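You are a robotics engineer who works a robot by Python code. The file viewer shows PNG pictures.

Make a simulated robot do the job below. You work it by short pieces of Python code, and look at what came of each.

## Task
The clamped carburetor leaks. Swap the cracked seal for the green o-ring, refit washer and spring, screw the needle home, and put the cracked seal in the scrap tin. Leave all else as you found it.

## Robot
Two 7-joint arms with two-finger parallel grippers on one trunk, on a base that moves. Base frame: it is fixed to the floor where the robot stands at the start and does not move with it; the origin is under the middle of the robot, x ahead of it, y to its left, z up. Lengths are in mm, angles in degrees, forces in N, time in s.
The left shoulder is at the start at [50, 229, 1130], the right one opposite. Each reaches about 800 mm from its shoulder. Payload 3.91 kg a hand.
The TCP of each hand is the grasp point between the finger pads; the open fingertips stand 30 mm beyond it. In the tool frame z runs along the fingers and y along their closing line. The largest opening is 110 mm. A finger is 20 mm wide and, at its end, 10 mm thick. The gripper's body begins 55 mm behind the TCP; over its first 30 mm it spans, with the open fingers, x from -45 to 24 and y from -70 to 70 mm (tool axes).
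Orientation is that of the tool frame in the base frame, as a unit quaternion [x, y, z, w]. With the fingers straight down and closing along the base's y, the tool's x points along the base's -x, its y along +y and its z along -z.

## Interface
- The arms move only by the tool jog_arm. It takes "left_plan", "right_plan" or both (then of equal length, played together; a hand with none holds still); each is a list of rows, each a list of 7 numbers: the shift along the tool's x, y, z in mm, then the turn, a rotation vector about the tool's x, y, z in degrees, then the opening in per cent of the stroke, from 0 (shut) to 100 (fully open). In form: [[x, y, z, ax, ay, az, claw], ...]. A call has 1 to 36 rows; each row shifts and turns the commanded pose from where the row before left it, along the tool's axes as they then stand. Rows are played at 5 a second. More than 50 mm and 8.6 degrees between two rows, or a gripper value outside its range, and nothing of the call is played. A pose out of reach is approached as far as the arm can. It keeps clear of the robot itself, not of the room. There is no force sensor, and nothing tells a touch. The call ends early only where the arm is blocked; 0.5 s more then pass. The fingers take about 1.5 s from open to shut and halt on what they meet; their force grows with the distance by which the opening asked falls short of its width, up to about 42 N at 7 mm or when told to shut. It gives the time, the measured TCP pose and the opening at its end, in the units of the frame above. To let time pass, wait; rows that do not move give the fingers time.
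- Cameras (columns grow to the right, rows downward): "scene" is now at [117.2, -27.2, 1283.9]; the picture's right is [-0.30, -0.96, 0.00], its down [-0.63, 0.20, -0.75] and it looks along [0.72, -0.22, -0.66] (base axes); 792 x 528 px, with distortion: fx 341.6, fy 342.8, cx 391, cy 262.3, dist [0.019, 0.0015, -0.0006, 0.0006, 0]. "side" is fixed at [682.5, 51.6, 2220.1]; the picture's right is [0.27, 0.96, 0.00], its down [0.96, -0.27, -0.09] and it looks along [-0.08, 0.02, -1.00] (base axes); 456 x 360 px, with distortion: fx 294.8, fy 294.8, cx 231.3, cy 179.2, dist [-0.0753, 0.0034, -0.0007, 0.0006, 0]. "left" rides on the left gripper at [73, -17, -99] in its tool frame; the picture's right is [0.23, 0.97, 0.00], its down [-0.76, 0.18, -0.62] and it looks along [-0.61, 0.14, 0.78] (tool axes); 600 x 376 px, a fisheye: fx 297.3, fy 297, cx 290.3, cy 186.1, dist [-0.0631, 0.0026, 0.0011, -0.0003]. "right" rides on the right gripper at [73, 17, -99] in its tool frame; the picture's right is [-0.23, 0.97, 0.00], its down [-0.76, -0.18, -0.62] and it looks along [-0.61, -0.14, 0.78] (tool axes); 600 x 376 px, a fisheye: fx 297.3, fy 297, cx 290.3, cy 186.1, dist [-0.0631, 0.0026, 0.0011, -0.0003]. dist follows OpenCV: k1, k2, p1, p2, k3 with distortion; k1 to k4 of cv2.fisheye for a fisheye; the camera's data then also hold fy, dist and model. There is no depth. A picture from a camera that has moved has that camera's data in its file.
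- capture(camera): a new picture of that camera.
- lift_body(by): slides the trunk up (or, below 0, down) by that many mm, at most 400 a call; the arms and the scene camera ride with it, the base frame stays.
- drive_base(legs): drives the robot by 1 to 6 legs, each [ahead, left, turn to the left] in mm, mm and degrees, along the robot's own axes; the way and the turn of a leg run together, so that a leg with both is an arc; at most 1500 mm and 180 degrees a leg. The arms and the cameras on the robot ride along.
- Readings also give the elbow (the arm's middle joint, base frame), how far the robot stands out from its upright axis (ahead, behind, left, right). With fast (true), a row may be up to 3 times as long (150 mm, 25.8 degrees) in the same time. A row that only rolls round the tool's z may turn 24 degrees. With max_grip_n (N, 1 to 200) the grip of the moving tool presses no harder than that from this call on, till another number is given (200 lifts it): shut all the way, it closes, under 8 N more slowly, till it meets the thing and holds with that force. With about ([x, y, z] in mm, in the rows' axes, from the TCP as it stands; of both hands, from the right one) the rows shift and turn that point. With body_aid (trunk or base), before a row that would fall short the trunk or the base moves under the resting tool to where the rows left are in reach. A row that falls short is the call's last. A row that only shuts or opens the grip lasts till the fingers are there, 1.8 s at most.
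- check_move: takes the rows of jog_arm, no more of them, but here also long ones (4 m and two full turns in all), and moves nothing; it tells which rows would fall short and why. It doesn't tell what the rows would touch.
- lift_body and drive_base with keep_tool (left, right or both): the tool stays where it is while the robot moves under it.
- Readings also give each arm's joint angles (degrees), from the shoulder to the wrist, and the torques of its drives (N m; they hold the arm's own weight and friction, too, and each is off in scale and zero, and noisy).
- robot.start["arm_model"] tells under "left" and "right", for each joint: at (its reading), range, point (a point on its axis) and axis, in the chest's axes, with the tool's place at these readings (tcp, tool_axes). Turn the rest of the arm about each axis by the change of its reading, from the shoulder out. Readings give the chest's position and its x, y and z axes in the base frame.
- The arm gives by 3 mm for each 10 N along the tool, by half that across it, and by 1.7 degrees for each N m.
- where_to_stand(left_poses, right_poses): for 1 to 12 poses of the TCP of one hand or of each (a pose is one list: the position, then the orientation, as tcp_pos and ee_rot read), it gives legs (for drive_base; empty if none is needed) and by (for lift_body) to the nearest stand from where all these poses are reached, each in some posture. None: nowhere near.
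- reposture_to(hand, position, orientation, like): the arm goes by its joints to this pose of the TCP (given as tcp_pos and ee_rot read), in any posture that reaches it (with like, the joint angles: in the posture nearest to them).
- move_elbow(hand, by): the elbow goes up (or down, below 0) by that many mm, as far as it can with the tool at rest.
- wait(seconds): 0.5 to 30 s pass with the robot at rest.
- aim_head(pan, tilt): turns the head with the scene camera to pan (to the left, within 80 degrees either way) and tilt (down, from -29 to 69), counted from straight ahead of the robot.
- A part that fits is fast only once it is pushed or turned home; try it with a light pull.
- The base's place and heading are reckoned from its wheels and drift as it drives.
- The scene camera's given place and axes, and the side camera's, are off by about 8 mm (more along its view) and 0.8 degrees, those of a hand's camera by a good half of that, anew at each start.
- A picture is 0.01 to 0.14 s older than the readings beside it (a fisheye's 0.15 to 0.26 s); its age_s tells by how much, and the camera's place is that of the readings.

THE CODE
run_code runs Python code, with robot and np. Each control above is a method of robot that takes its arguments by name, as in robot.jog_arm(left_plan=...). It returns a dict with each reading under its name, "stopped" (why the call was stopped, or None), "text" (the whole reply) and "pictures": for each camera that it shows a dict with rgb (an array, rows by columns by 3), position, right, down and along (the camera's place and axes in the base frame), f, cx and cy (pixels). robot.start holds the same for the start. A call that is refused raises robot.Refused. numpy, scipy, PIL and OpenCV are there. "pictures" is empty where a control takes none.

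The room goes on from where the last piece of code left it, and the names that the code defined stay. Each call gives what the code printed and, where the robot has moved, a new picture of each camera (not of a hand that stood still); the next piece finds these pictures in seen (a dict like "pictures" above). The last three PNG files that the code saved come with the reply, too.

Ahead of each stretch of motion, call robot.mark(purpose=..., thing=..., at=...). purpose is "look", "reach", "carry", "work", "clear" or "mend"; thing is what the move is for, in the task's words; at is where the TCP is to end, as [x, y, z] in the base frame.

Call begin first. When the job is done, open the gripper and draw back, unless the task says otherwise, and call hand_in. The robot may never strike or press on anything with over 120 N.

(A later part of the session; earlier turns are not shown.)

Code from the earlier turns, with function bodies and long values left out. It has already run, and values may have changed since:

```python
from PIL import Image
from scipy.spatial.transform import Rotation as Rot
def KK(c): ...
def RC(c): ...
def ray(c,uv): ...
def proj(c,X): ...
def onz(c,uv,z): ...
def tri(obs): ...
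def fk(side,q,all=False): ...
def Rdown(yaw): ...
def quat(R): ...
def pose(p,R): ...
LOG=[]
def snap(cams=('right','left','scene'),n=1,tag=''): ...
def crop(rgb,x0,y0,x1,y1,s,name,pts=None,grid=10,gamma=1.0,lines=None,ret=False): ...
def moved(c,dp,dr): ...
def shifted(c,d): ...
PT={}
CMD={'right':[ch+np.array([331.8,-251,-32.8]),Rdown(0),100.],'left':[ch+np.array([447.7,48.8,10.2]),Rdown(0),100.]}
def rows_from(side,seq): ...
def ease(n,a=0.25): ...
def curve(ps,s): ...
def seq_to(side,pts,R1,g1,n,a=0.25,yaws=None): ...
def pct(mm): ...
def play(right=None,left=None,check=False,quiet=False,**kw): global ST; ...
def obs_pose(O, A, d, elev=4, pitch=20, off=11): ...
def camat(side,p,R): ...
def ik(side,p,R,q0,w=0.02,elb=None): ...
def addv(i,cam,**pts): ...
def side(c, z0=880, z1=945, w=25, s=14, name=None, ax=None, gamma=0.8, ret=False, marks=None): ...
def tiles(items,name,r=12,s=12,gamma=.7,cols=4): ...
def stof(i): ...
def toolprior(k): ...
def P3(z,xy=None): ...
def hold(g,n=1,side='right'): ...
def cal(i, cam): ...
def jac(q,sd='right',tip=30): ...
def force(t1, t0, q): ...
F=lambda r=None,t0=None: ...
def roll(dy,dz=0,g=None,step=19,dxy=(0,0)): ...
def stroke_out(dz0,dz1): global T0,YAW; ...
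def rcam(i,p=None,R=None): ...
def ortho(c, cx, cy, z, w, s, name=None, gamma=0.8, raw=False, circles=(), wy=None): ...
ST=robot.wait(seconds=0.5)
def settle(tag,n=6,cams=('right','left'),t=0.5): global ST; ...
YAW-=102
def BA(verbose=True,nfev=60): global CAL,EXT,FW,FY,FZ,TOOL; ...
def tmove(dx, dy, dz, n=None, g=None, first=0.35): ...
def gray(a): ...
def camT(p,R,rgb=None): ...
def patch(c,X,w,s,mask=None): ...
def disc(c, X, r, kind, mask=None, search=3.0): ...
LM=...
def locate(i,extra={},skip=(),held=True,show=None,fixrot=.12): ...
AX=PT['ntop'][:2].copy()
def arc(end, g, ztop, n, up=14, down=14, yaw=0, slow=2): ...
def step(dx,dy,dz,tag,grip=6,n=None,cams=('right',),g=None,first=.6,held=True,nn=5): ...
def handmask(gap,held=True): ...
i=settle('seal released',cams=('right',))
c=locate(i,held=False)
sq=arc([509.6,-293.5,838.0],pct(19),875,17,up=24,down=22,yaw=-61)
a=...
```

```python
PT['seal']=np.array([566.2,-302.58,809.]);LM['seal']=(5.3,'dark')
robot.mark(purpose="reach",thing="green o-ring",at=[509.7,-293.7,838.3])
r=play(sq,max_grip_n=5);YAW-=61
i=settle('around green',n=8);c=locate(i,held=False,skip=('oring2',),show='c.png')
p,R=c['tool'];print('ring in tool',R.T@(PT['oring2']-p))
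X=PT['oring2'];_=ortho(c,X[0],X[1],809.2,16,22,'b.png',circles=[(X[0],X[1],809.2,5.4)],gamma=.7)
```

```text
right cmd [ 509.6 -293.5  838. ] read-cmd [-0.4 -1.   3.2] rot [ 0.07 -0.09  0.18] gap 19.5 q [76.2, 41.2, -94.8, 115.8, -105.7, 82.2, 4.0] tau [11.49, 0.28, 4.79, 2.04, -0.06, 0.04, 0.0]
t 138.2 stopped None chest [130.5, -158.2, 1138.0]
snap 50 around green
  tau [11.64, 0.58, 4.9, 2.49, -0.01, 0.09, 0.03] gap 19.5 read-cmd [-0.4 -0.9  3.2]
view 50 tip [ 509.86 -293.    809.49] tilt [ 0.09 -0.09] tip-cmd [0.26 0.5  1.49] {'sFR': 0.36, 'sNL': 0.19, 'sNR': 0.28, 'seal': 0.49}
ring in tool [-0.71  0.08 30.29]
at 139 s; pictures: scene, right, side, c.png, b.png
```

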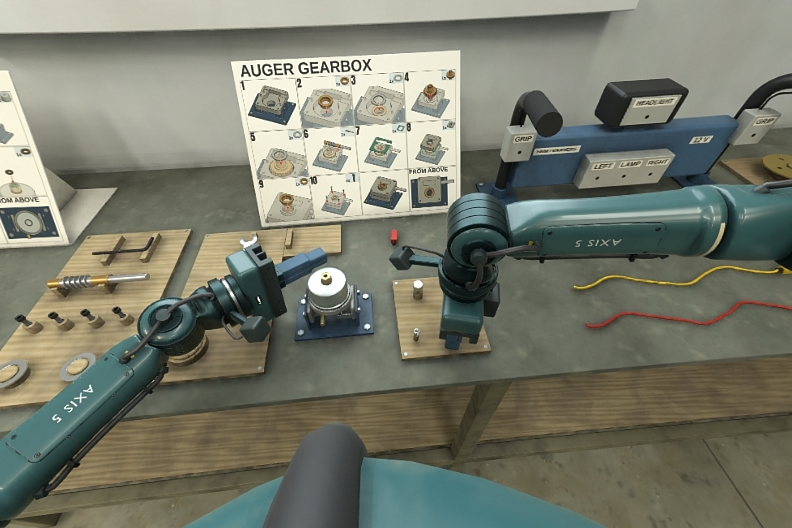

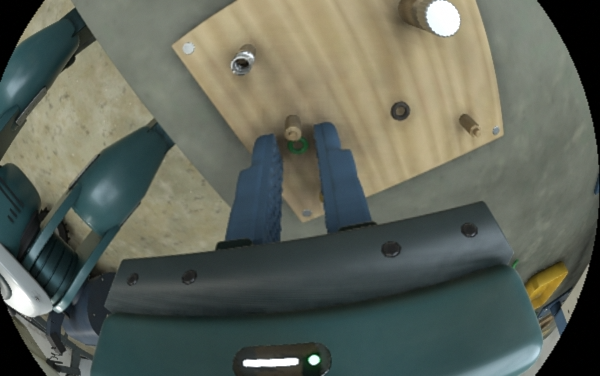

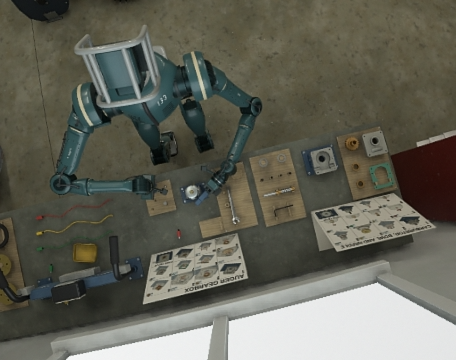

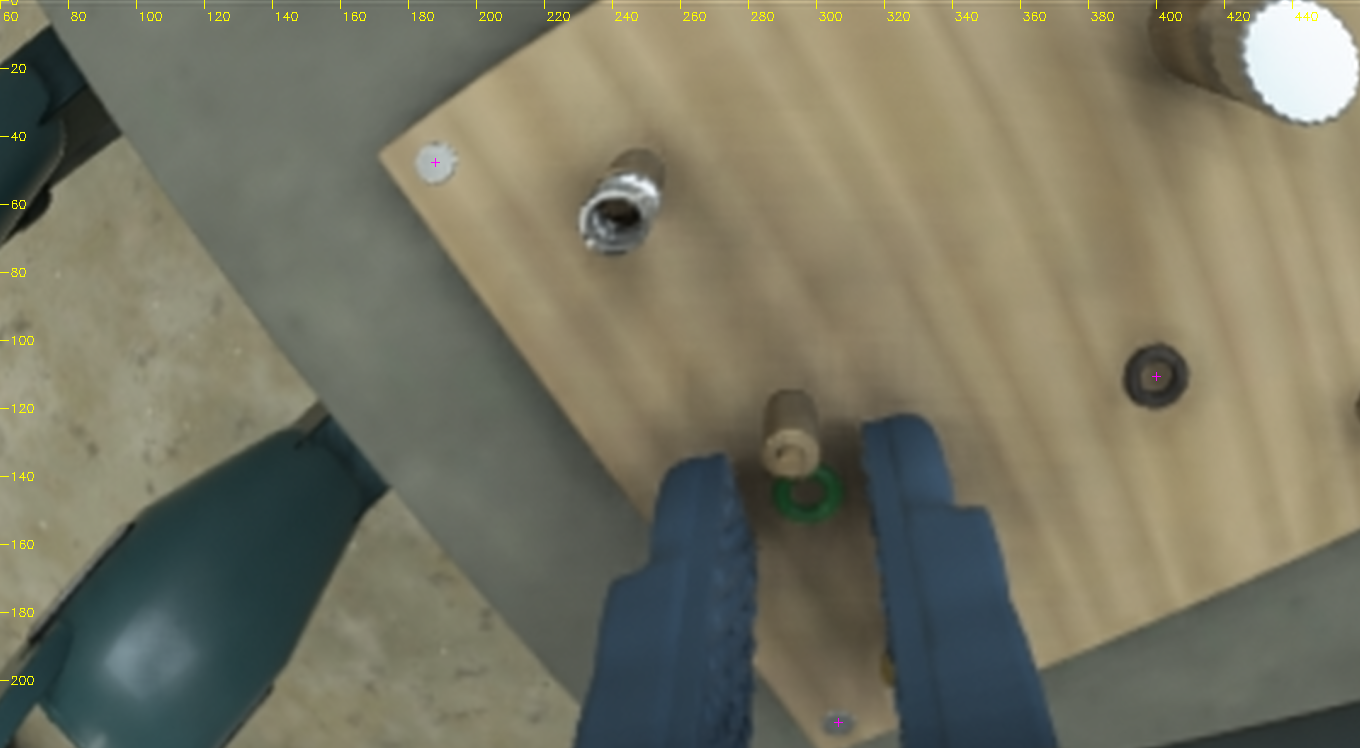

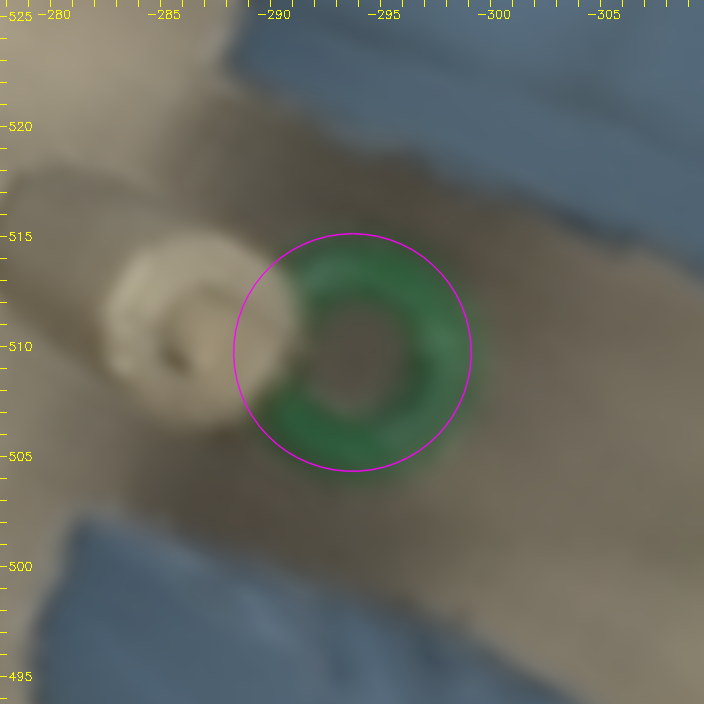

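```python
T0=np.array(ST['right_joint torques']);LM.pop('oring2')
i,c=step(-0.7,-0.05,1.5,'tips on board',grip=5,held=False,first=.6,n=2)
p,R=c['tool'];d_=R.T@(PT['oring2']-p);print('ring in tool',d_)
if (p+30*R[:,2])[2]<808.5 and abs(d_[1])<1:
    r=play(hold(0,2),max_grip_n=5)
    i=settle('green gripped',n=8,cams=('right',));c=locate(i);print(F())
crop(LOG[i]['right']['rgb'],267,110,327,170,13,'b.png',gamma=.55)
```

```text
t 139.3 stopped None chest [130.5, -158.2, 1138.0]
snap 51 tips on board
  tau [11.53, 0.41, 4.89, 2.56, -0.01, 0.09, 0.05] gap 19.5 read-cmd [-0.34  0.05  2.7 ]
  F [-0.01  0.02 -0.07 -0.02]
view 51 tip [ 509.72 -293.88  808.58] tilt [ 0.05 -0.14] tip-cmd [0.38 0.27 2.08] {'sFR': 0.34, 'sNL': 0.16, 'sNR': 0.35, 'seal': 0.49}
ring in tool [ 0.17 -0.05 29.38]
at 140 s; pictures: scene, side, b.png
```

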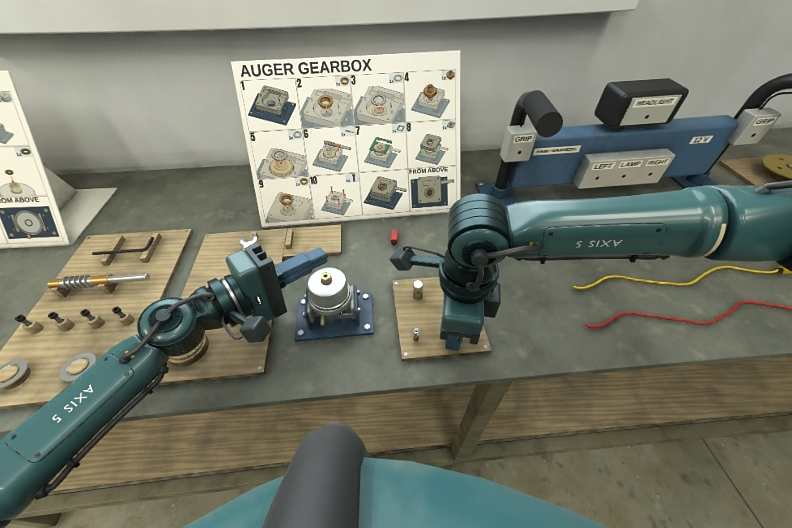

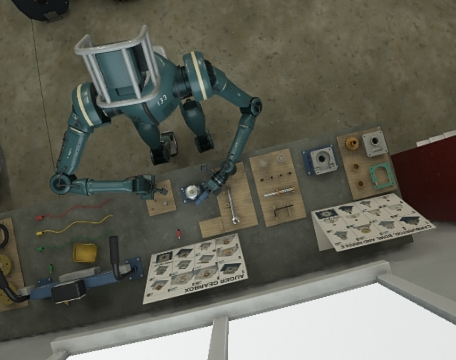

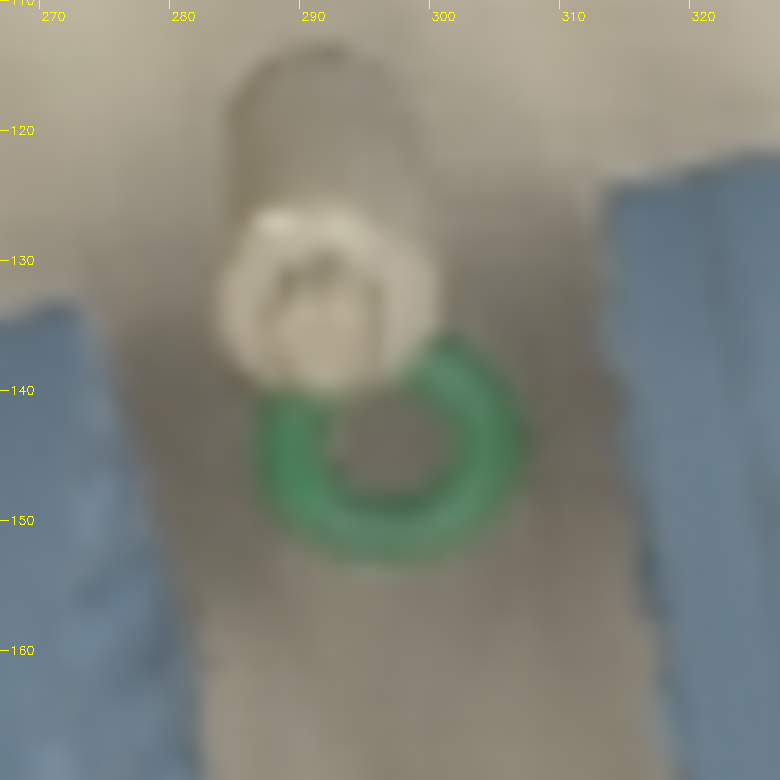

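```python
r=play(hold(0,2),max_grip_n=5)
i=settle('green gripped',n=8,cams=('right',));c=locate(i);print(F())
crop(LOG[i]['right']['rgb'],267,110,327,170,13,'b.png',gamma=.55)
```

```text
right cmd [ 509.34 -294.15  836.5 ] read-cmd [-0.34  0.05  2.7 ] rot [ 0.07 -0.09  0.18] gap 9.8 q [76.1, 41.4, -94.9, 115.9, -105.8, 82.1, 3.8] tau [11.75, 0.65, 4.82, 2.26, 0.01, 0.09, -0.01]
t 141.2 stopped None chest [130.5, -158.2, 1138.0]
snap 52 green gripped
  tau [11.62, 0.77, 5.01, 2.49, -0.02, 0.09, 0.01] gap 9.8 read-cmd [-0.34  0.05  2.7 ]
view 52 tip [ 509.65 -293.86  808.36] tilt [ 0.14 -0.08] tip-cmd [0.32 0.29 1.86] {'sFR': 0.35, 'sNL': 0.1, 'seal': 0.32}
[ 0.04 -0.03  0.24  0.02]
at 142 s; pictures: scene, right, side, b.png
```

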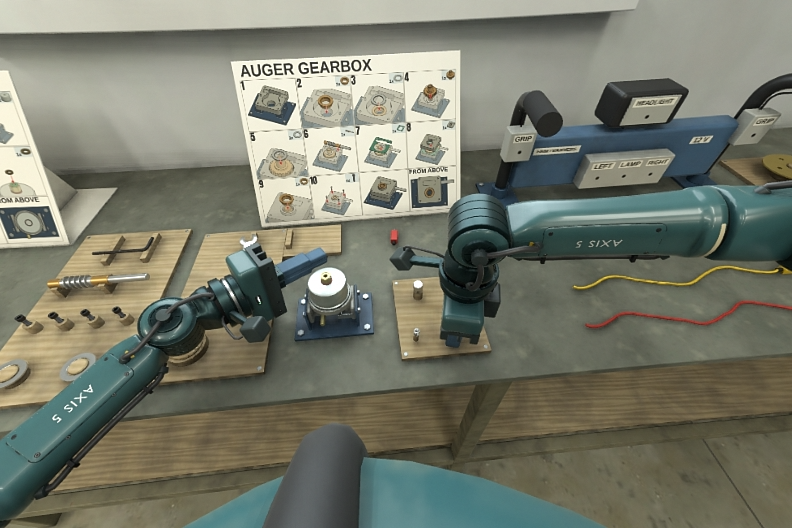

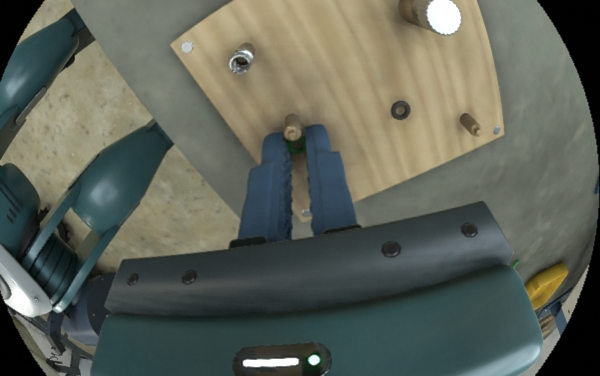

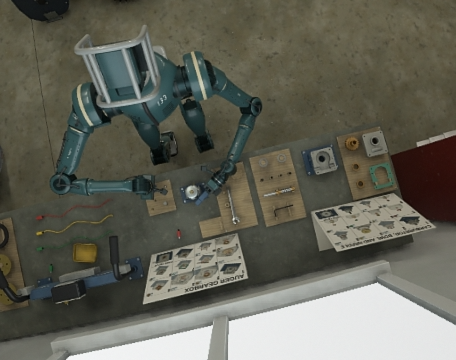

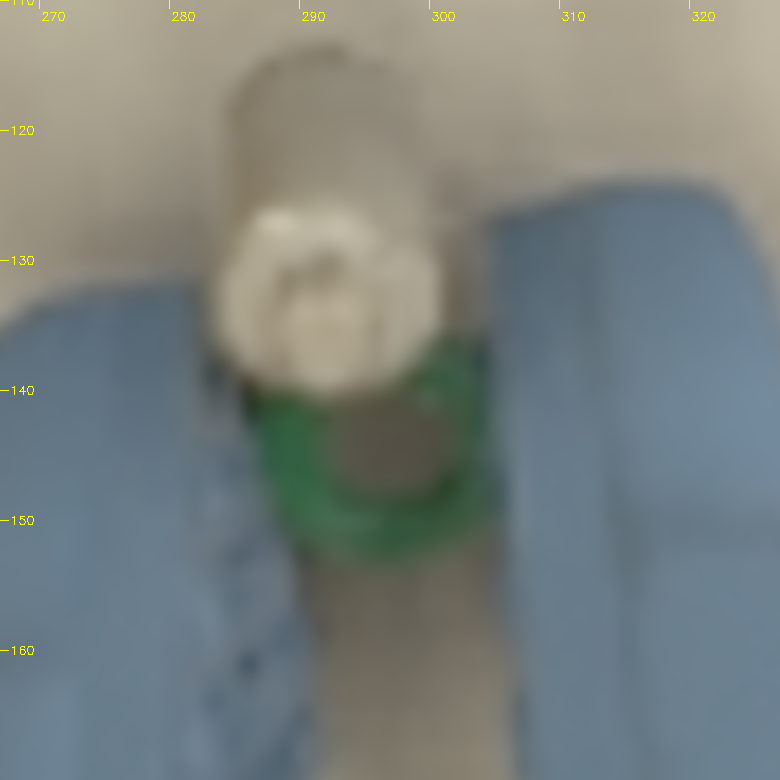

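```python
robot.mark(purpose="carry",thing="green o-ring (to its seat)",at=[580.3,-115.8,934.7])
sq=arc([580.3,-115.7,936.3],0,978,22,up=44,down=10,yaw=61)
p0,R0,_=CMD['right']
for j in range(len(sq)):
    k=[.3,.8,1,1,1,1,.8,.5,.2][j] if j<9 else 0
    sq[j]=(sq[j][0]-2.5*k*R0[:,0],sq[j][1],0)
# hold the yaw until the tips are over the pegs
t=np.clip((np.arange(1,23)-5)/13,0,1);t=.5*t+.5*t*t*(3-2*t)
sq=[(a[0],Rot.from_euler('z',61*t[j],degrees=True).as_matrix()@R0,0) for j,a in enumerate(sq)]
for a in sq[::2]:print(a[0],np.degrees(np.arctan2(a[1][1,0],a[1][0,0])).round(1))
r=play(sq,max_grip_n=5);YAW+=61
i=settle('green over seat',n=8);c=locate(i)
_=side(cal(i,'left'),897,915,16,42,'a.png')
crop(LOG[i]['right']['rgb'],267,110,327,170,13,'b.png',gamma=.75)
p,R=c['tool'];print(R.T@(np.r_[AX,904.6]-p))
```

```text
[ 509.1  -294.86  838.07] 72.0
[ 508.56 -296.53  845.93] 72.0
[ 508.56 -296.53  864.65] 72.0
[ 509.32 -294.53  895.53] 78.6
[ 517.5  -273.7   930.25] 88.3
[ 532.59 -235.67  953.32] 99.6
[ 549.44 -193.31  963.64] 111.2
[ 564.62 -155.12  964.57] 121.8
[ 575.81 -127.    958.41] 130.1
[ 580.3  -115.7   945.73] 133.0
[ 580.3  -115.7   937.87] 133.0
right cmd [ 580.3 -115.7  936.3] read-cmd [ 1.1 -0.2  2.6] rot [ 0.21 -0.09 -0.03] gap 9.8 q [87.8, 6.7, -88.6, 83.0, -92.3, 90.6, -56.7] tau [14.4, 0.09, 5.33, 1.02, -0.02, 0.02, -0.01]
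t 146.5 stopped None chest [130.5, -158.2, 1137.7]
snap 53 green over seat
  tau [14.97, 0.22, 5.46, 1.22, 0.01, 0.09, 0.01] gap 9.8 read-cmd [ 1.2 -0.2  2.7]
view 53 tip [ 581.1  -115.77  907.98] tilt [-0.07  0.1 ] tip-cmd [ 0.8  -0.07  1.68] {'sNL': 0.17, 'sNR': 0.34, 'bNR': 0.21, 'bNL': 0.16, 'bFL': 0.21, 'seal': 0.2}
left shift px [ 0.18 -0.32] cc 0.972
[ 0.54 -0.61 33.38]
at 147 s; pictures: scene, right, side, a.png, b.png
```

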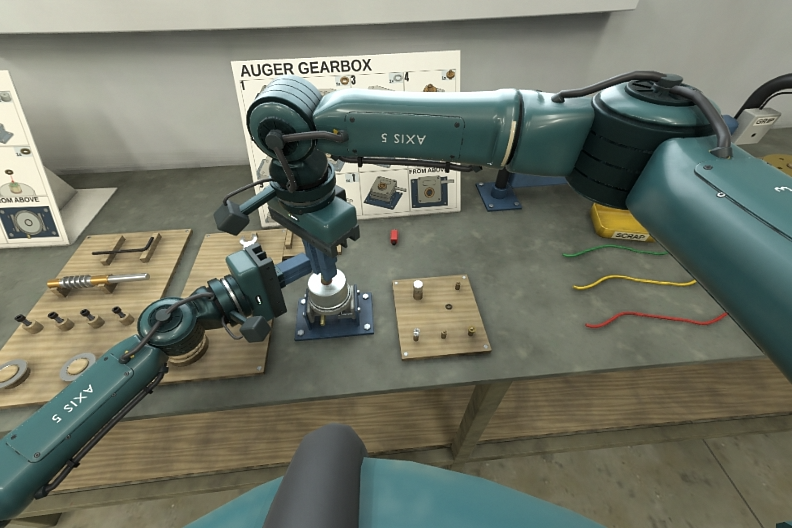

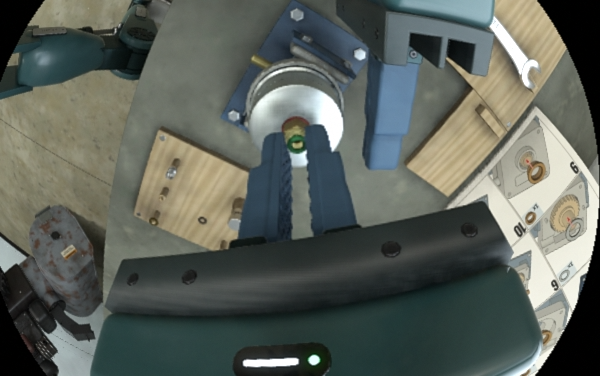

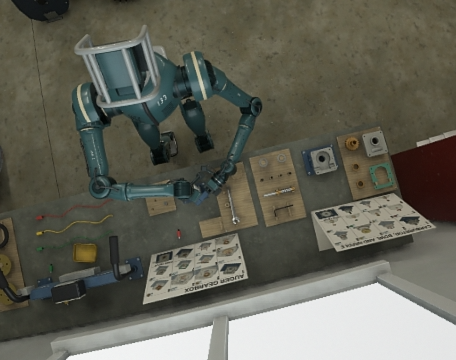

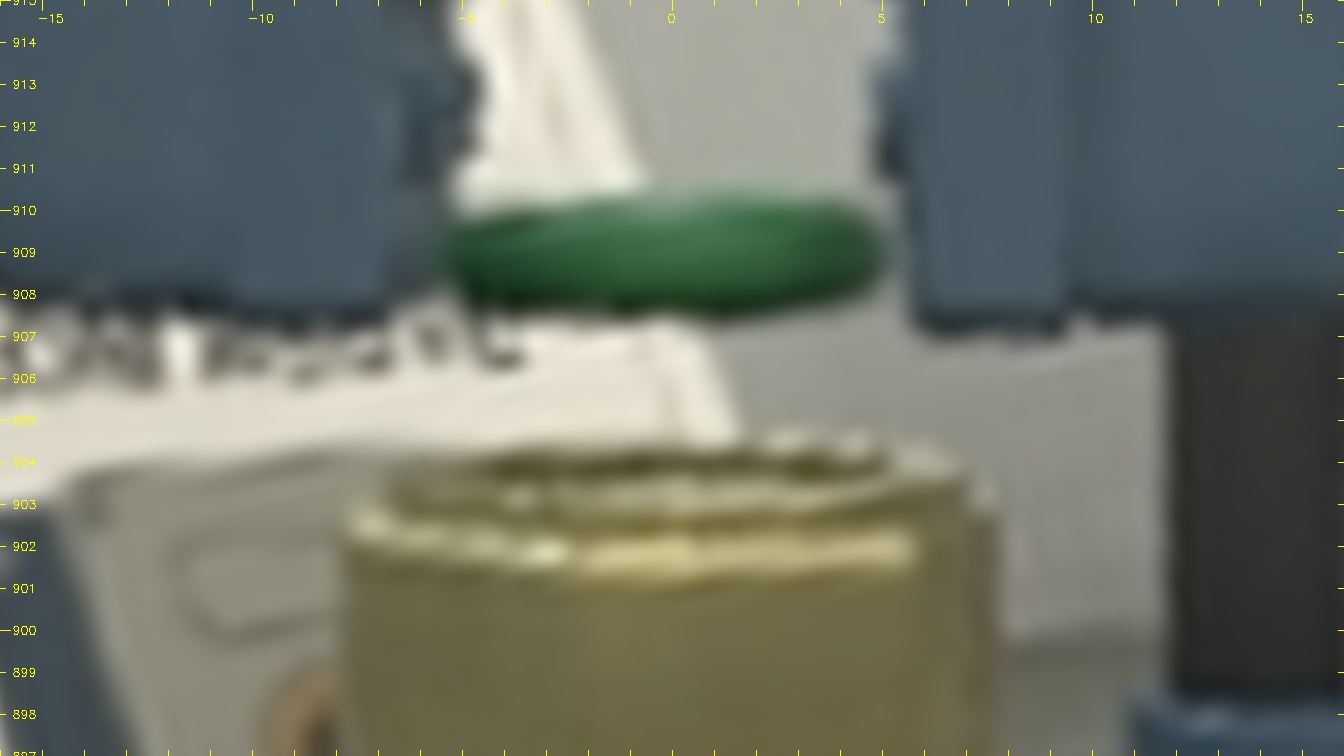

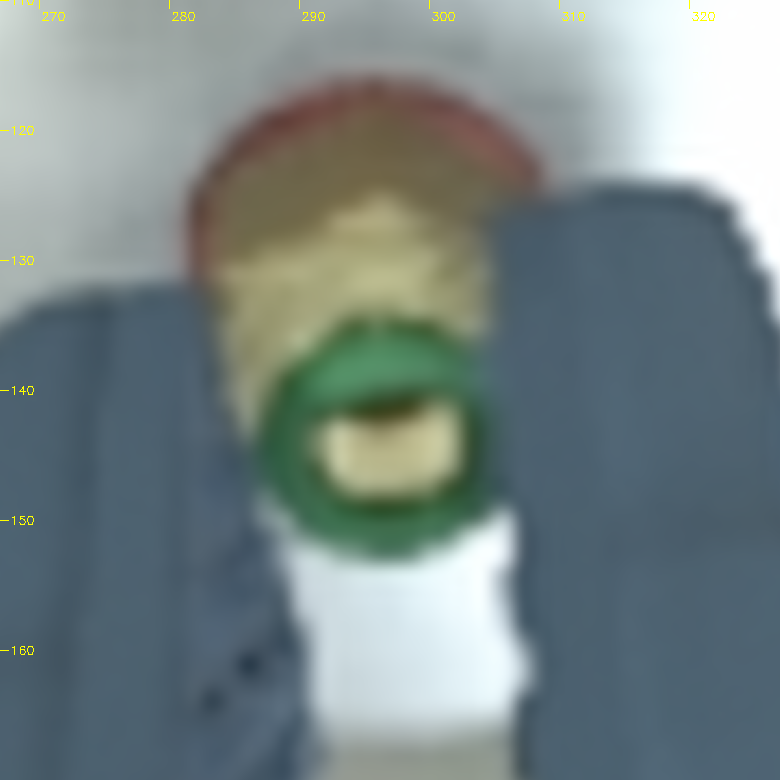

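```python
T0=np.array([14.9,0.2,5.45,1.15,0.015,0.087,0.02])
i,c=step(0.0,-0.25,3.55,'green at seat',grip=5,cams=('right','left'),first=.4,nn=8,n=4)
_=side(cal(i,'left'),897,915,16,42,'a.png')
crop(LOG[i]['right']['rgb'],267,110,327,170,13,'b.png',gamma=.75)
p,R=c['tool'];print(R.T@(np.r_[AX,904.6]-p))
```

```text
t 147.9 stopped None chest [130.4, -158.2, 1137.8]
snap 54 green at seat
  tau [14.7, -0.09, 5.43, 1.07, -0.01, 0.07, -0.01] gap 9.8 read-cmd [ 0.38 -0.83  2.75]
  F [ 0.12  0.08 -0.25  0.03]
view 54 tip [ 579.79 -116.67  904.57] tilt [0.02 0.14] tip-cmd [-0.32 -0.8   1.82] {'sNL': 0.29, 'sNR': 0.29, 'bNR': 0.26, 'bNL': 0.16, 'bFL': 0.25, 'seal': 0.34}
left shift px [ 0.2  -0.43] cc 0.976
[ 0.31  0.97 29.97]
at 148 s; pictures: scene, right, side, a.png, b.png
```

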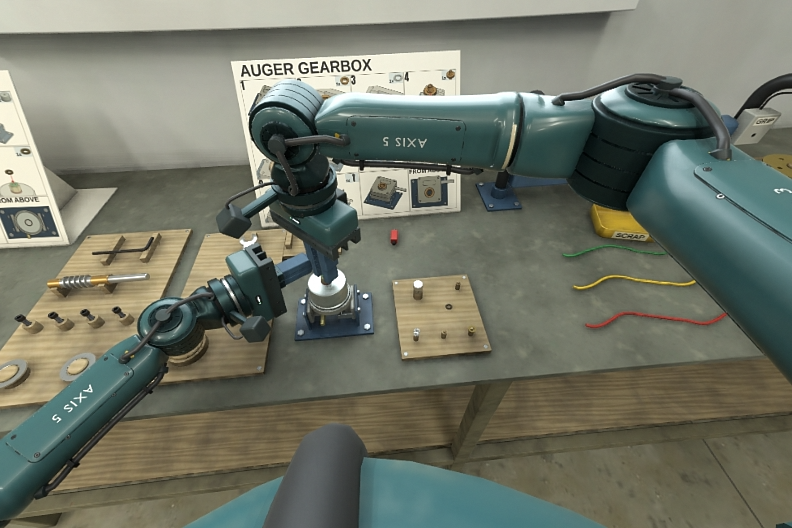

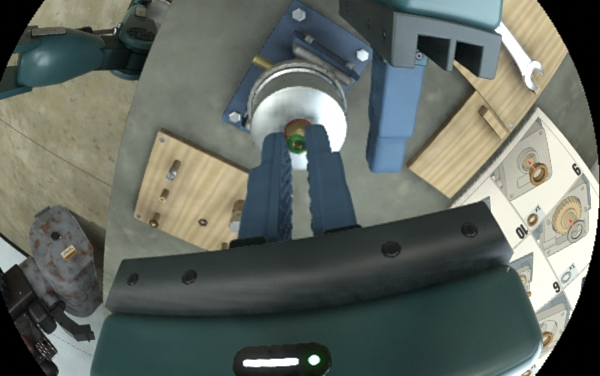

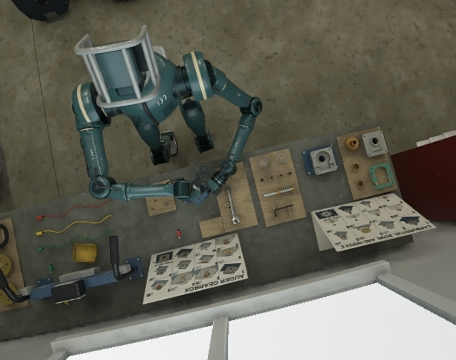

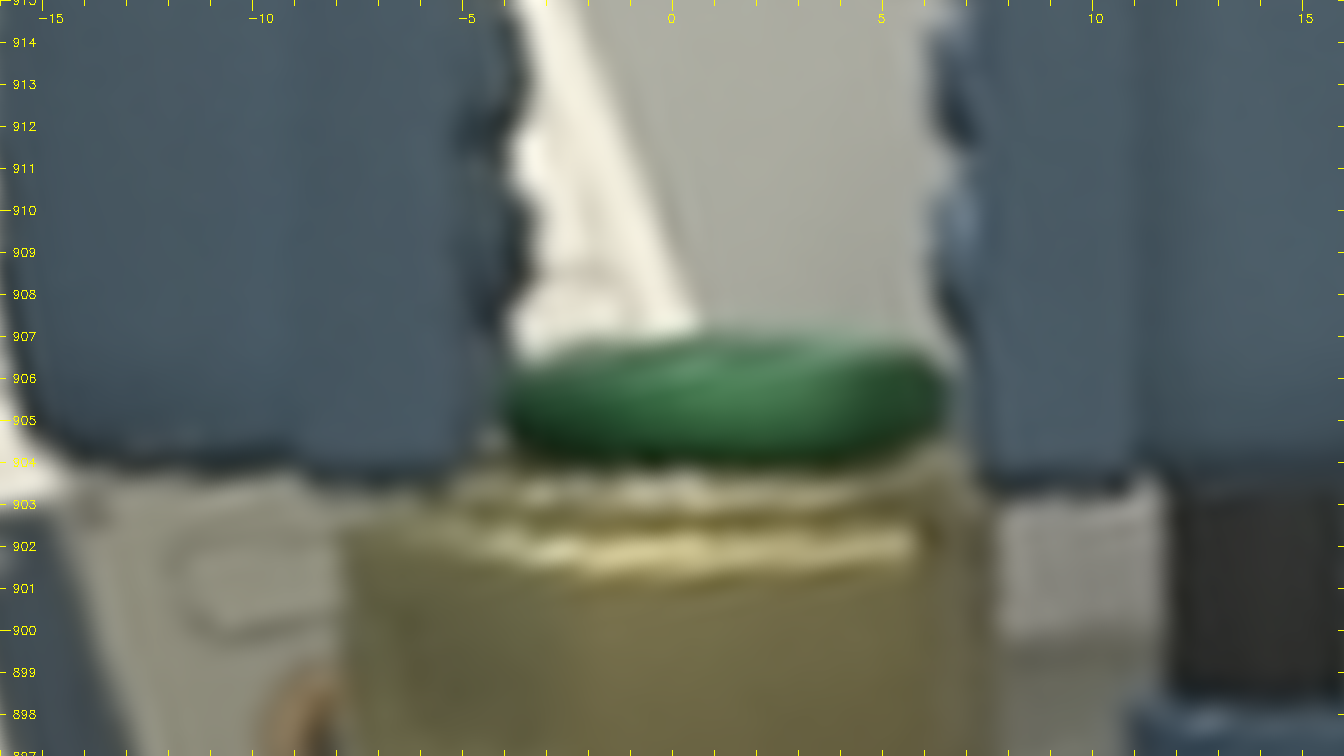

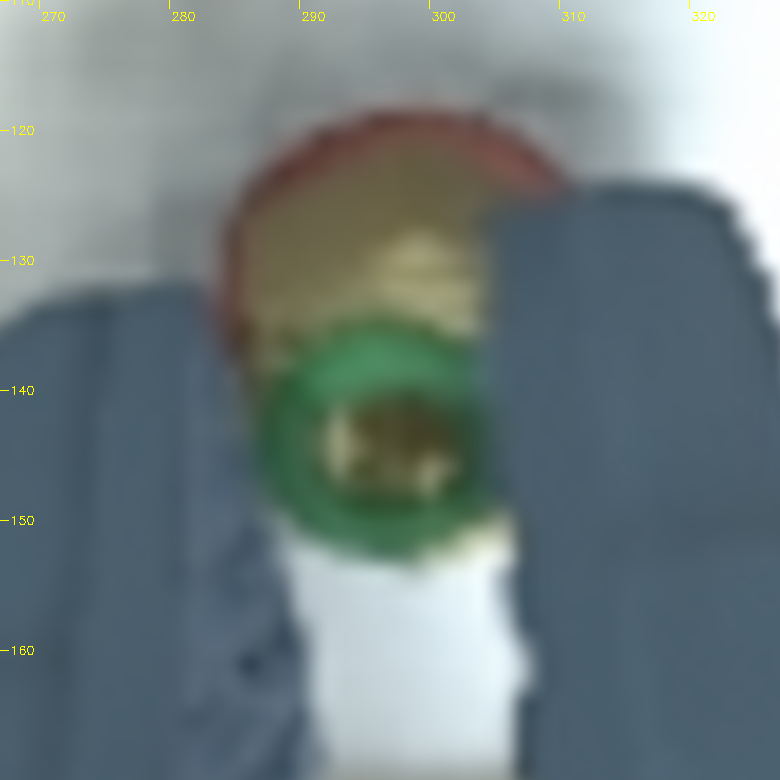

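```python
i,c=step(-0.2,0.85,0.1,'green at seat b',grip=5,cams=('right','left'),first=1,nn=8,n=3)
_=side(cal(i,'left'),897,915,16,42,'a.png')
crop(LOG[i]['right']['rgb'],267,110,327,170,13,'b.png',gamma=.75)
p,R=c['tool'];print(R.T@(np.r_[AX,904.6]-p))
```

```text
t 149.5 stopped None chest [130.4, -158.2, 1137.7]
snap 55 green at seat b
  tau [14.82, -0.34, 5.63, 1.33, 0.03, 0.09, 0.02] gap 9.8 read-cmd [-0.28 -0.26  2.15]
  F [-0.13  0.07  0.37  0.01]
view 55 tip [ 580.25 -115.08  904.6 ] tilt [-0.03  0.08] tip-cmd [-0.63  0.35  1.95] {'sNL': 0.34, 'sNR': 0.51, 'bNR': 0.06, 'bNL': 0.16, 'bFL': 0.32, 'seal': 0.2}
left shift px [ 0.21 -0.4 ] cc 0.974
[-0.54 -0.45 30.  ]
at 150 s; pictures: scene, side, a.png, b.png
```

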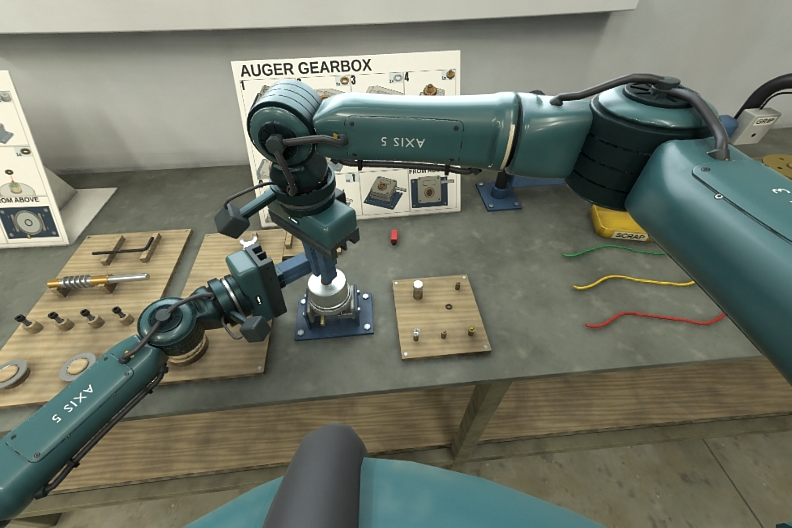

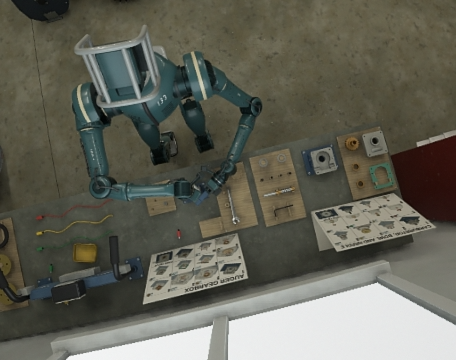

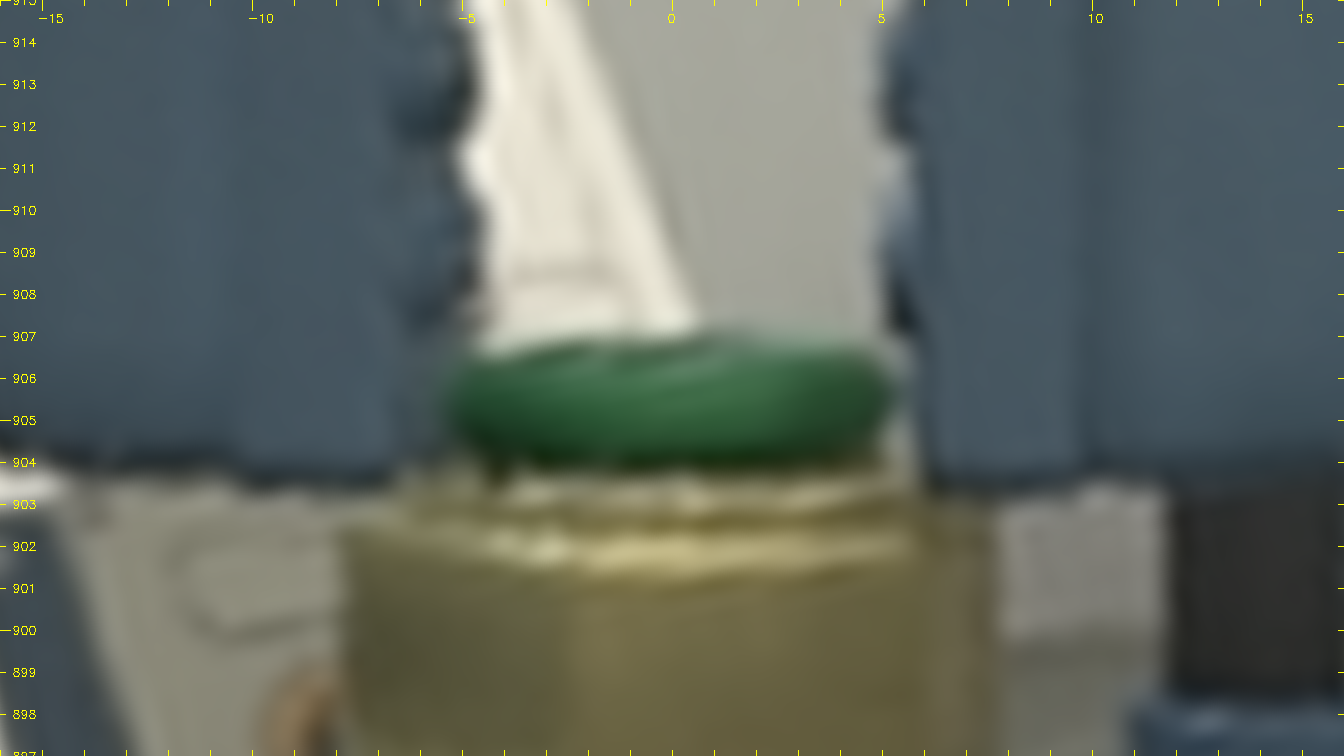

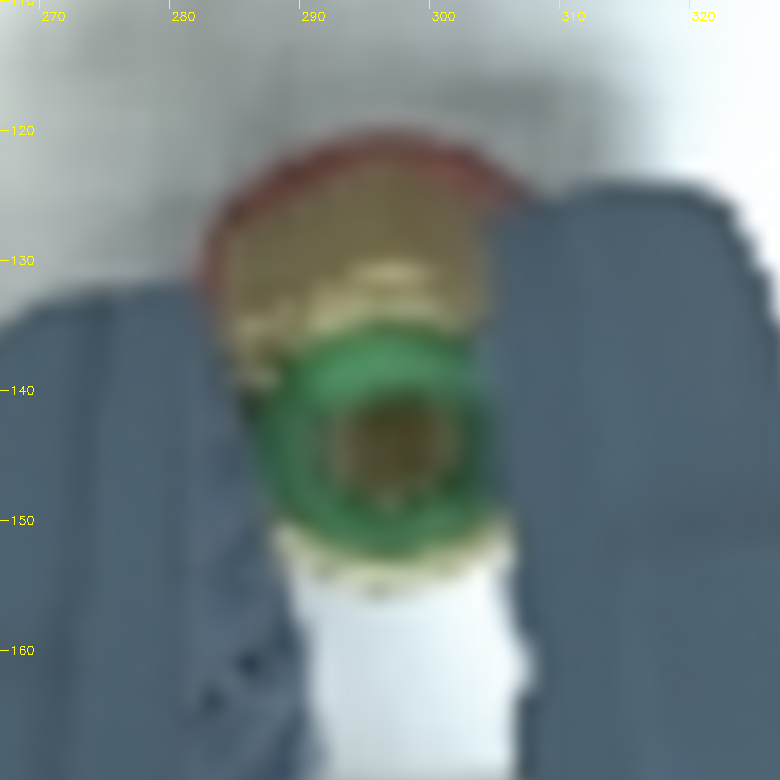

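```python
i,c=step(-0.75,0.0,0.1,'green at seat c',grip=5,cams=('right','left'),first=1,nn=8,n=3)
_=side(cal(i,'left'),897,915,16,42,'a.png')
p,R=c['tool'];print(R.T@(np.r_[AX,904.6]-p))
Image.fromarray(np.hstack([ortho(LOG[k]['cam'],AX[0],AX[1],904.5,12,19,circles=[(AX[0],AX[1],904.4,7),(AX[0],AX[1],906,5.3)]) for k in (41,55,i)])).save('b.png')
```

```text
t 150.8 stopped None chest [130.4, -158.2, 1137.7]
snap 56 green at seat c
  tau [14.94, 0.29, 5.55, 0.88, -0.21, -0.02, 0.03] gap 9.8 read-cmd [-0.29  0.19  2.25]
  F [ 1.09  0.25 -0.14 -0.01]
view 56 tip [ 580.68 -115.22  904.73] tilt [-0.09  0.11] tip-cmd [-0.71  0.77  2.18] {'sNL': 0.31, 'sNR': 0.55, 'bNR': 0.2, 'bNL': 0.17, 'bFL': 0.23, 'seal': 0.24}
left shift px [ 0.23 -0.25] cc 0.976
[-0.14 -0.67 30.13]
at 151 s; pictures: scene, side, a.png, b.png
```

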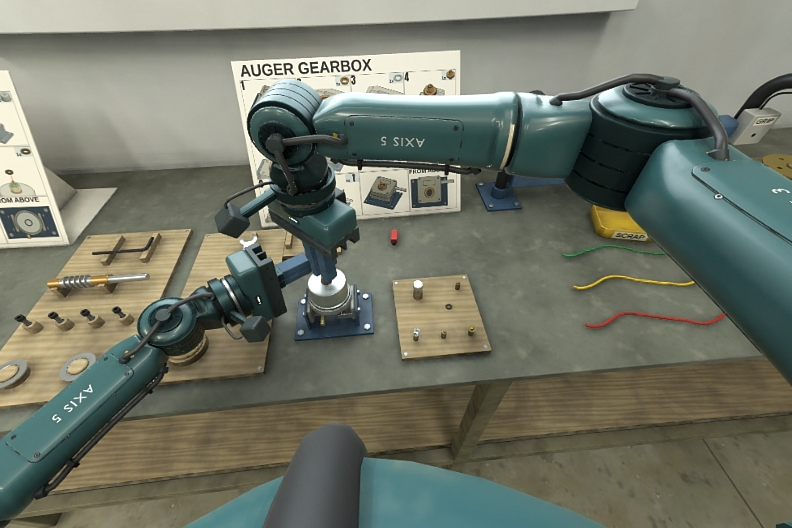

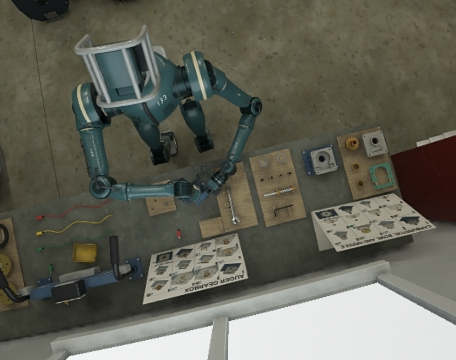

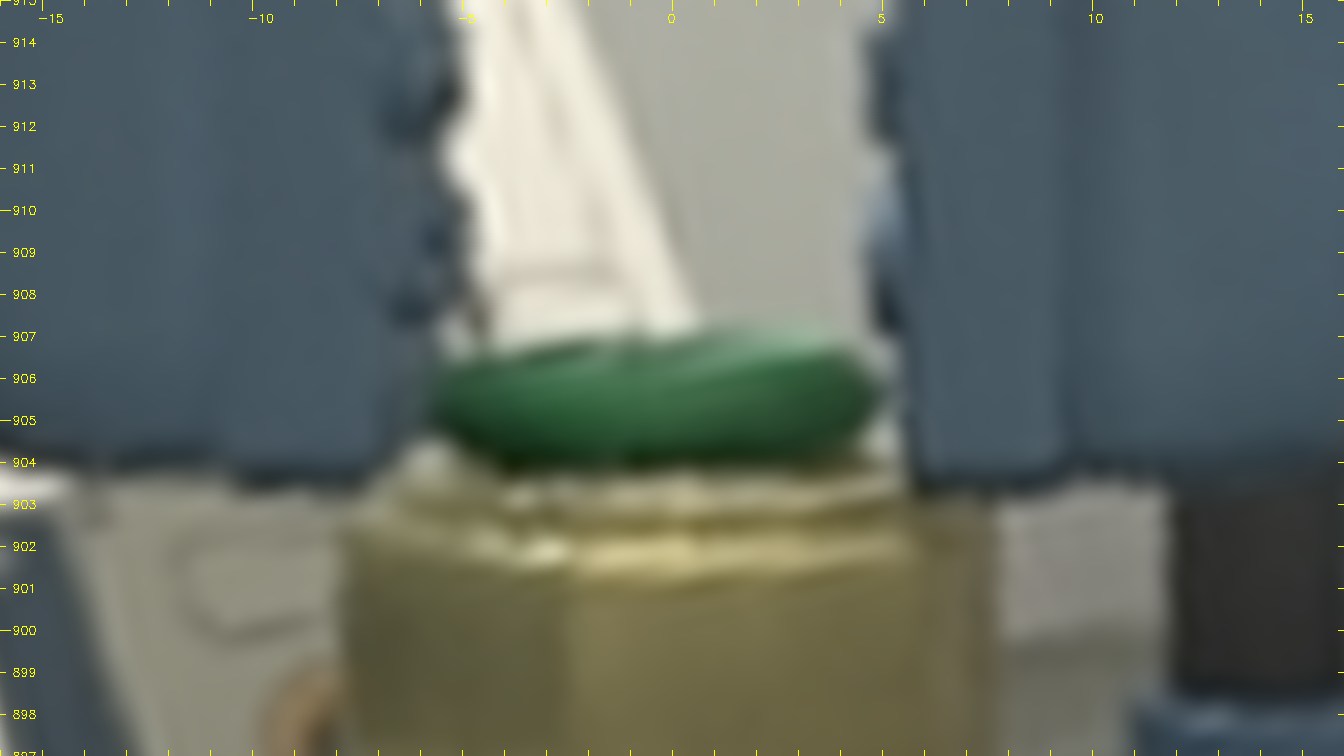

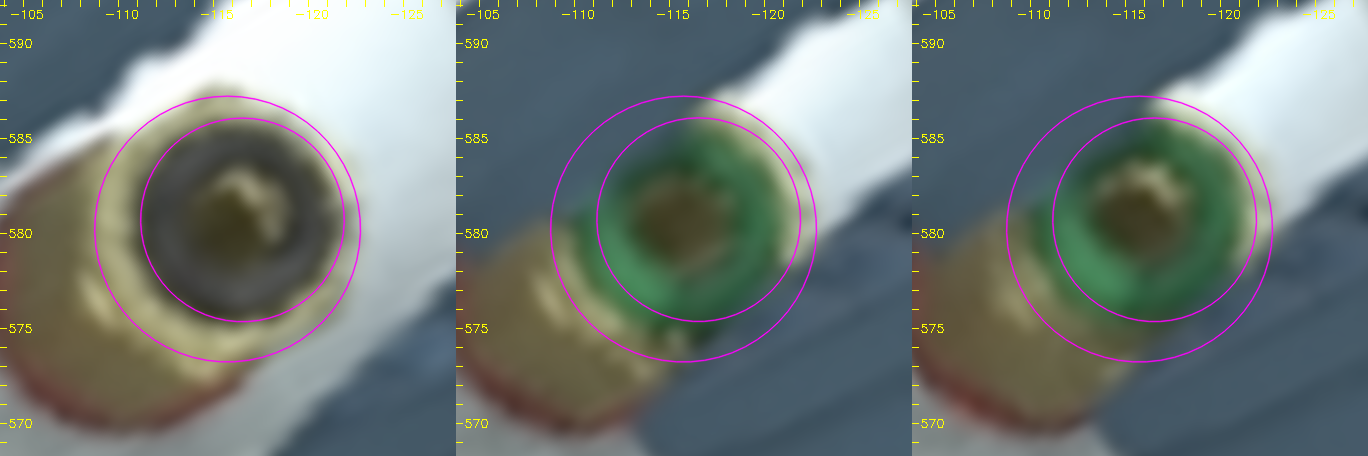

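```python
i,c=step(-0.3,-0.6,0.0,'green at seat d',grip=5,cams=('right','left'),first=1,nn=8,n=3)
_=side(cal(i,'left'),897,915,16,42,'a.png')
p,R=c['tool'];print(R.T@(np.r_[AX,904.6]-p))
Image.fromarray(np.hstack([ortho(LOG[k]['cam'],AX[0],AX[1],904.5,12,24,circles=[(AX[0],AX[1],904.4,7),(AX[0],AX[1],906,5.3)]) for k in (56,i)])).save('b.png')
```

```text
t 152.1 stopped None chest [130.3, -158.3, 1137.8]
snap 57 green at seat d
  tau [13.65, -0.02, 4.6, 1.24, 0.06, -0.04, 0.0] gap 9.8 read-cmd [-0.15  0.61  2.25]
  F [-0.06  0.62 -3.09  0.02]
view 57 tip [ 580.65 -115.32  904.64] tilt [0.02 0.12] tip-cmd [-0.5   1.29  2.09] {'sNL': 0.3, 'sNR': 0.43, 'bNR': 0.14, 'bNL': 0.14, 'bFL': 0.22, 'seal': 0.22}
left shift px [ 0.13 -0.06] cc 0.977
[-0.08 -0.58 30.04]
at 153 s; pictures: scene, side, a.png, b.png
```

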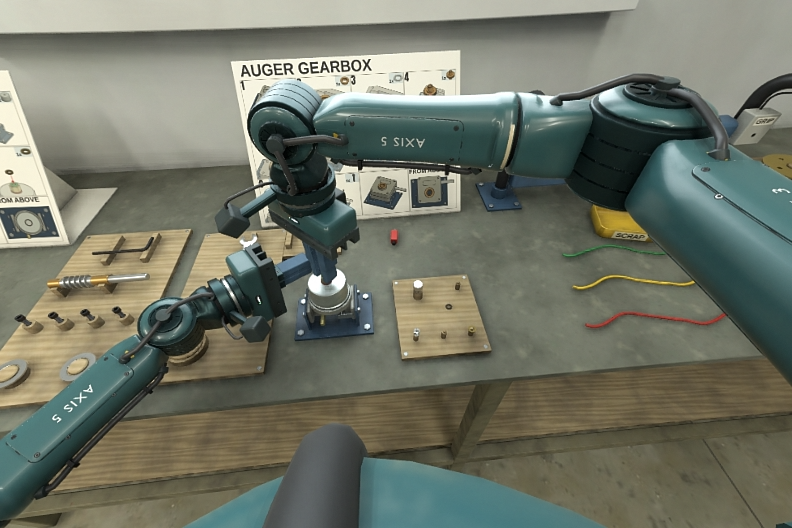

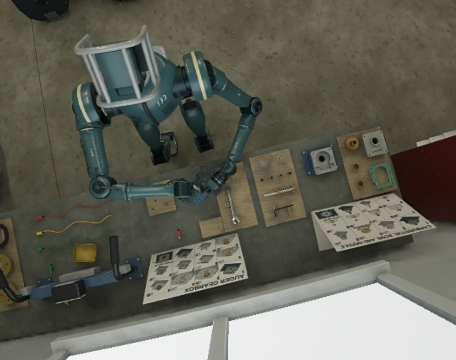

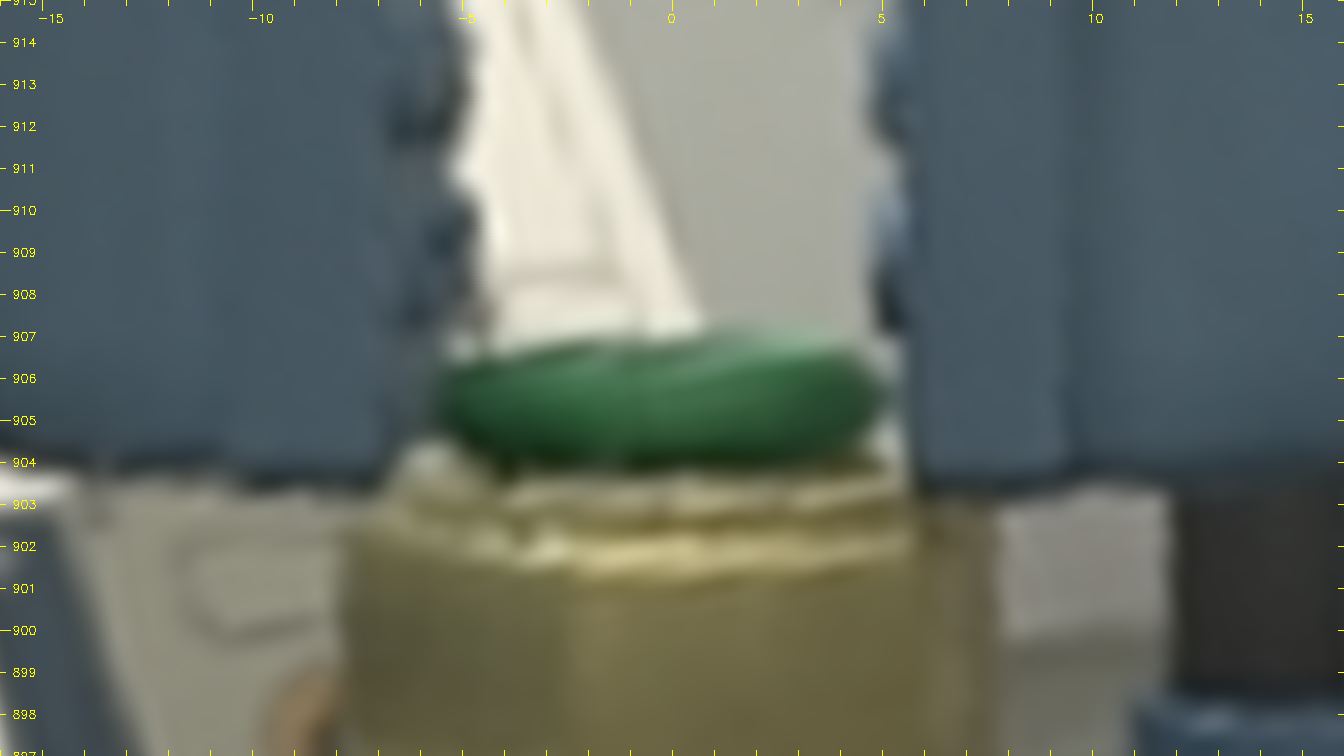

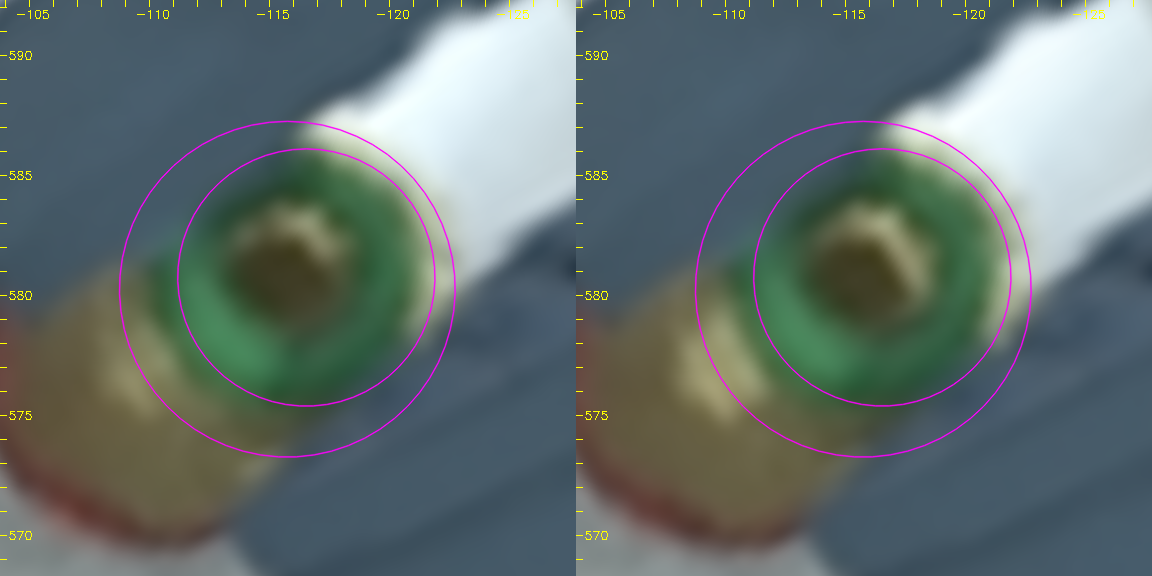

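```python
i,c=step(-0.3,-0.45,-0.3,'green at seat e',grip=5,cams=('right','left'),first=1,nn=8,n=3)
_=side(cal(i,'left'),897,915,16,42,'a.png')
p,R=c['tool'];print(R.T@(np.r_[AX,904.6]-p))
Image.fromarray(np.hstack([ortho(LOG[k]['cam'],AX[0],AX[1],904.5,12,24,circles=[(AX[0],AX[1],904.4,7),(AX[0],AX[1],906,5.3)]) for k in (57,i)])).save('b.png')
```

```text
t 153.4 stopped None chest [130.4, -158.2, 1137.7]
snap 58 green at seat e
  tau [14.71, 0.17, 5.37, 1.16, -0.03, 0.13, 0.02] gap 9.8 read-cmd [-0.13  1.34  1.85]
  F [ 0.13 -0.21 -0.24  0.  ]
view 58 tip [ 581.07 -116.72  904.57] tilt [0.08 0.25] tip-cmd [0.04 0.42 1.72] {'sNL': 0.37, 'bNR': 0.4, 'bNL': 0.25, 'bFL': 0.23, 'seal': 0.06}
left shift px [ 0.23 -0.52] cc 0.976
[ 1.22  0.07 29.97]
at 154 s; pictures: scene, side, a.png, b.png
```

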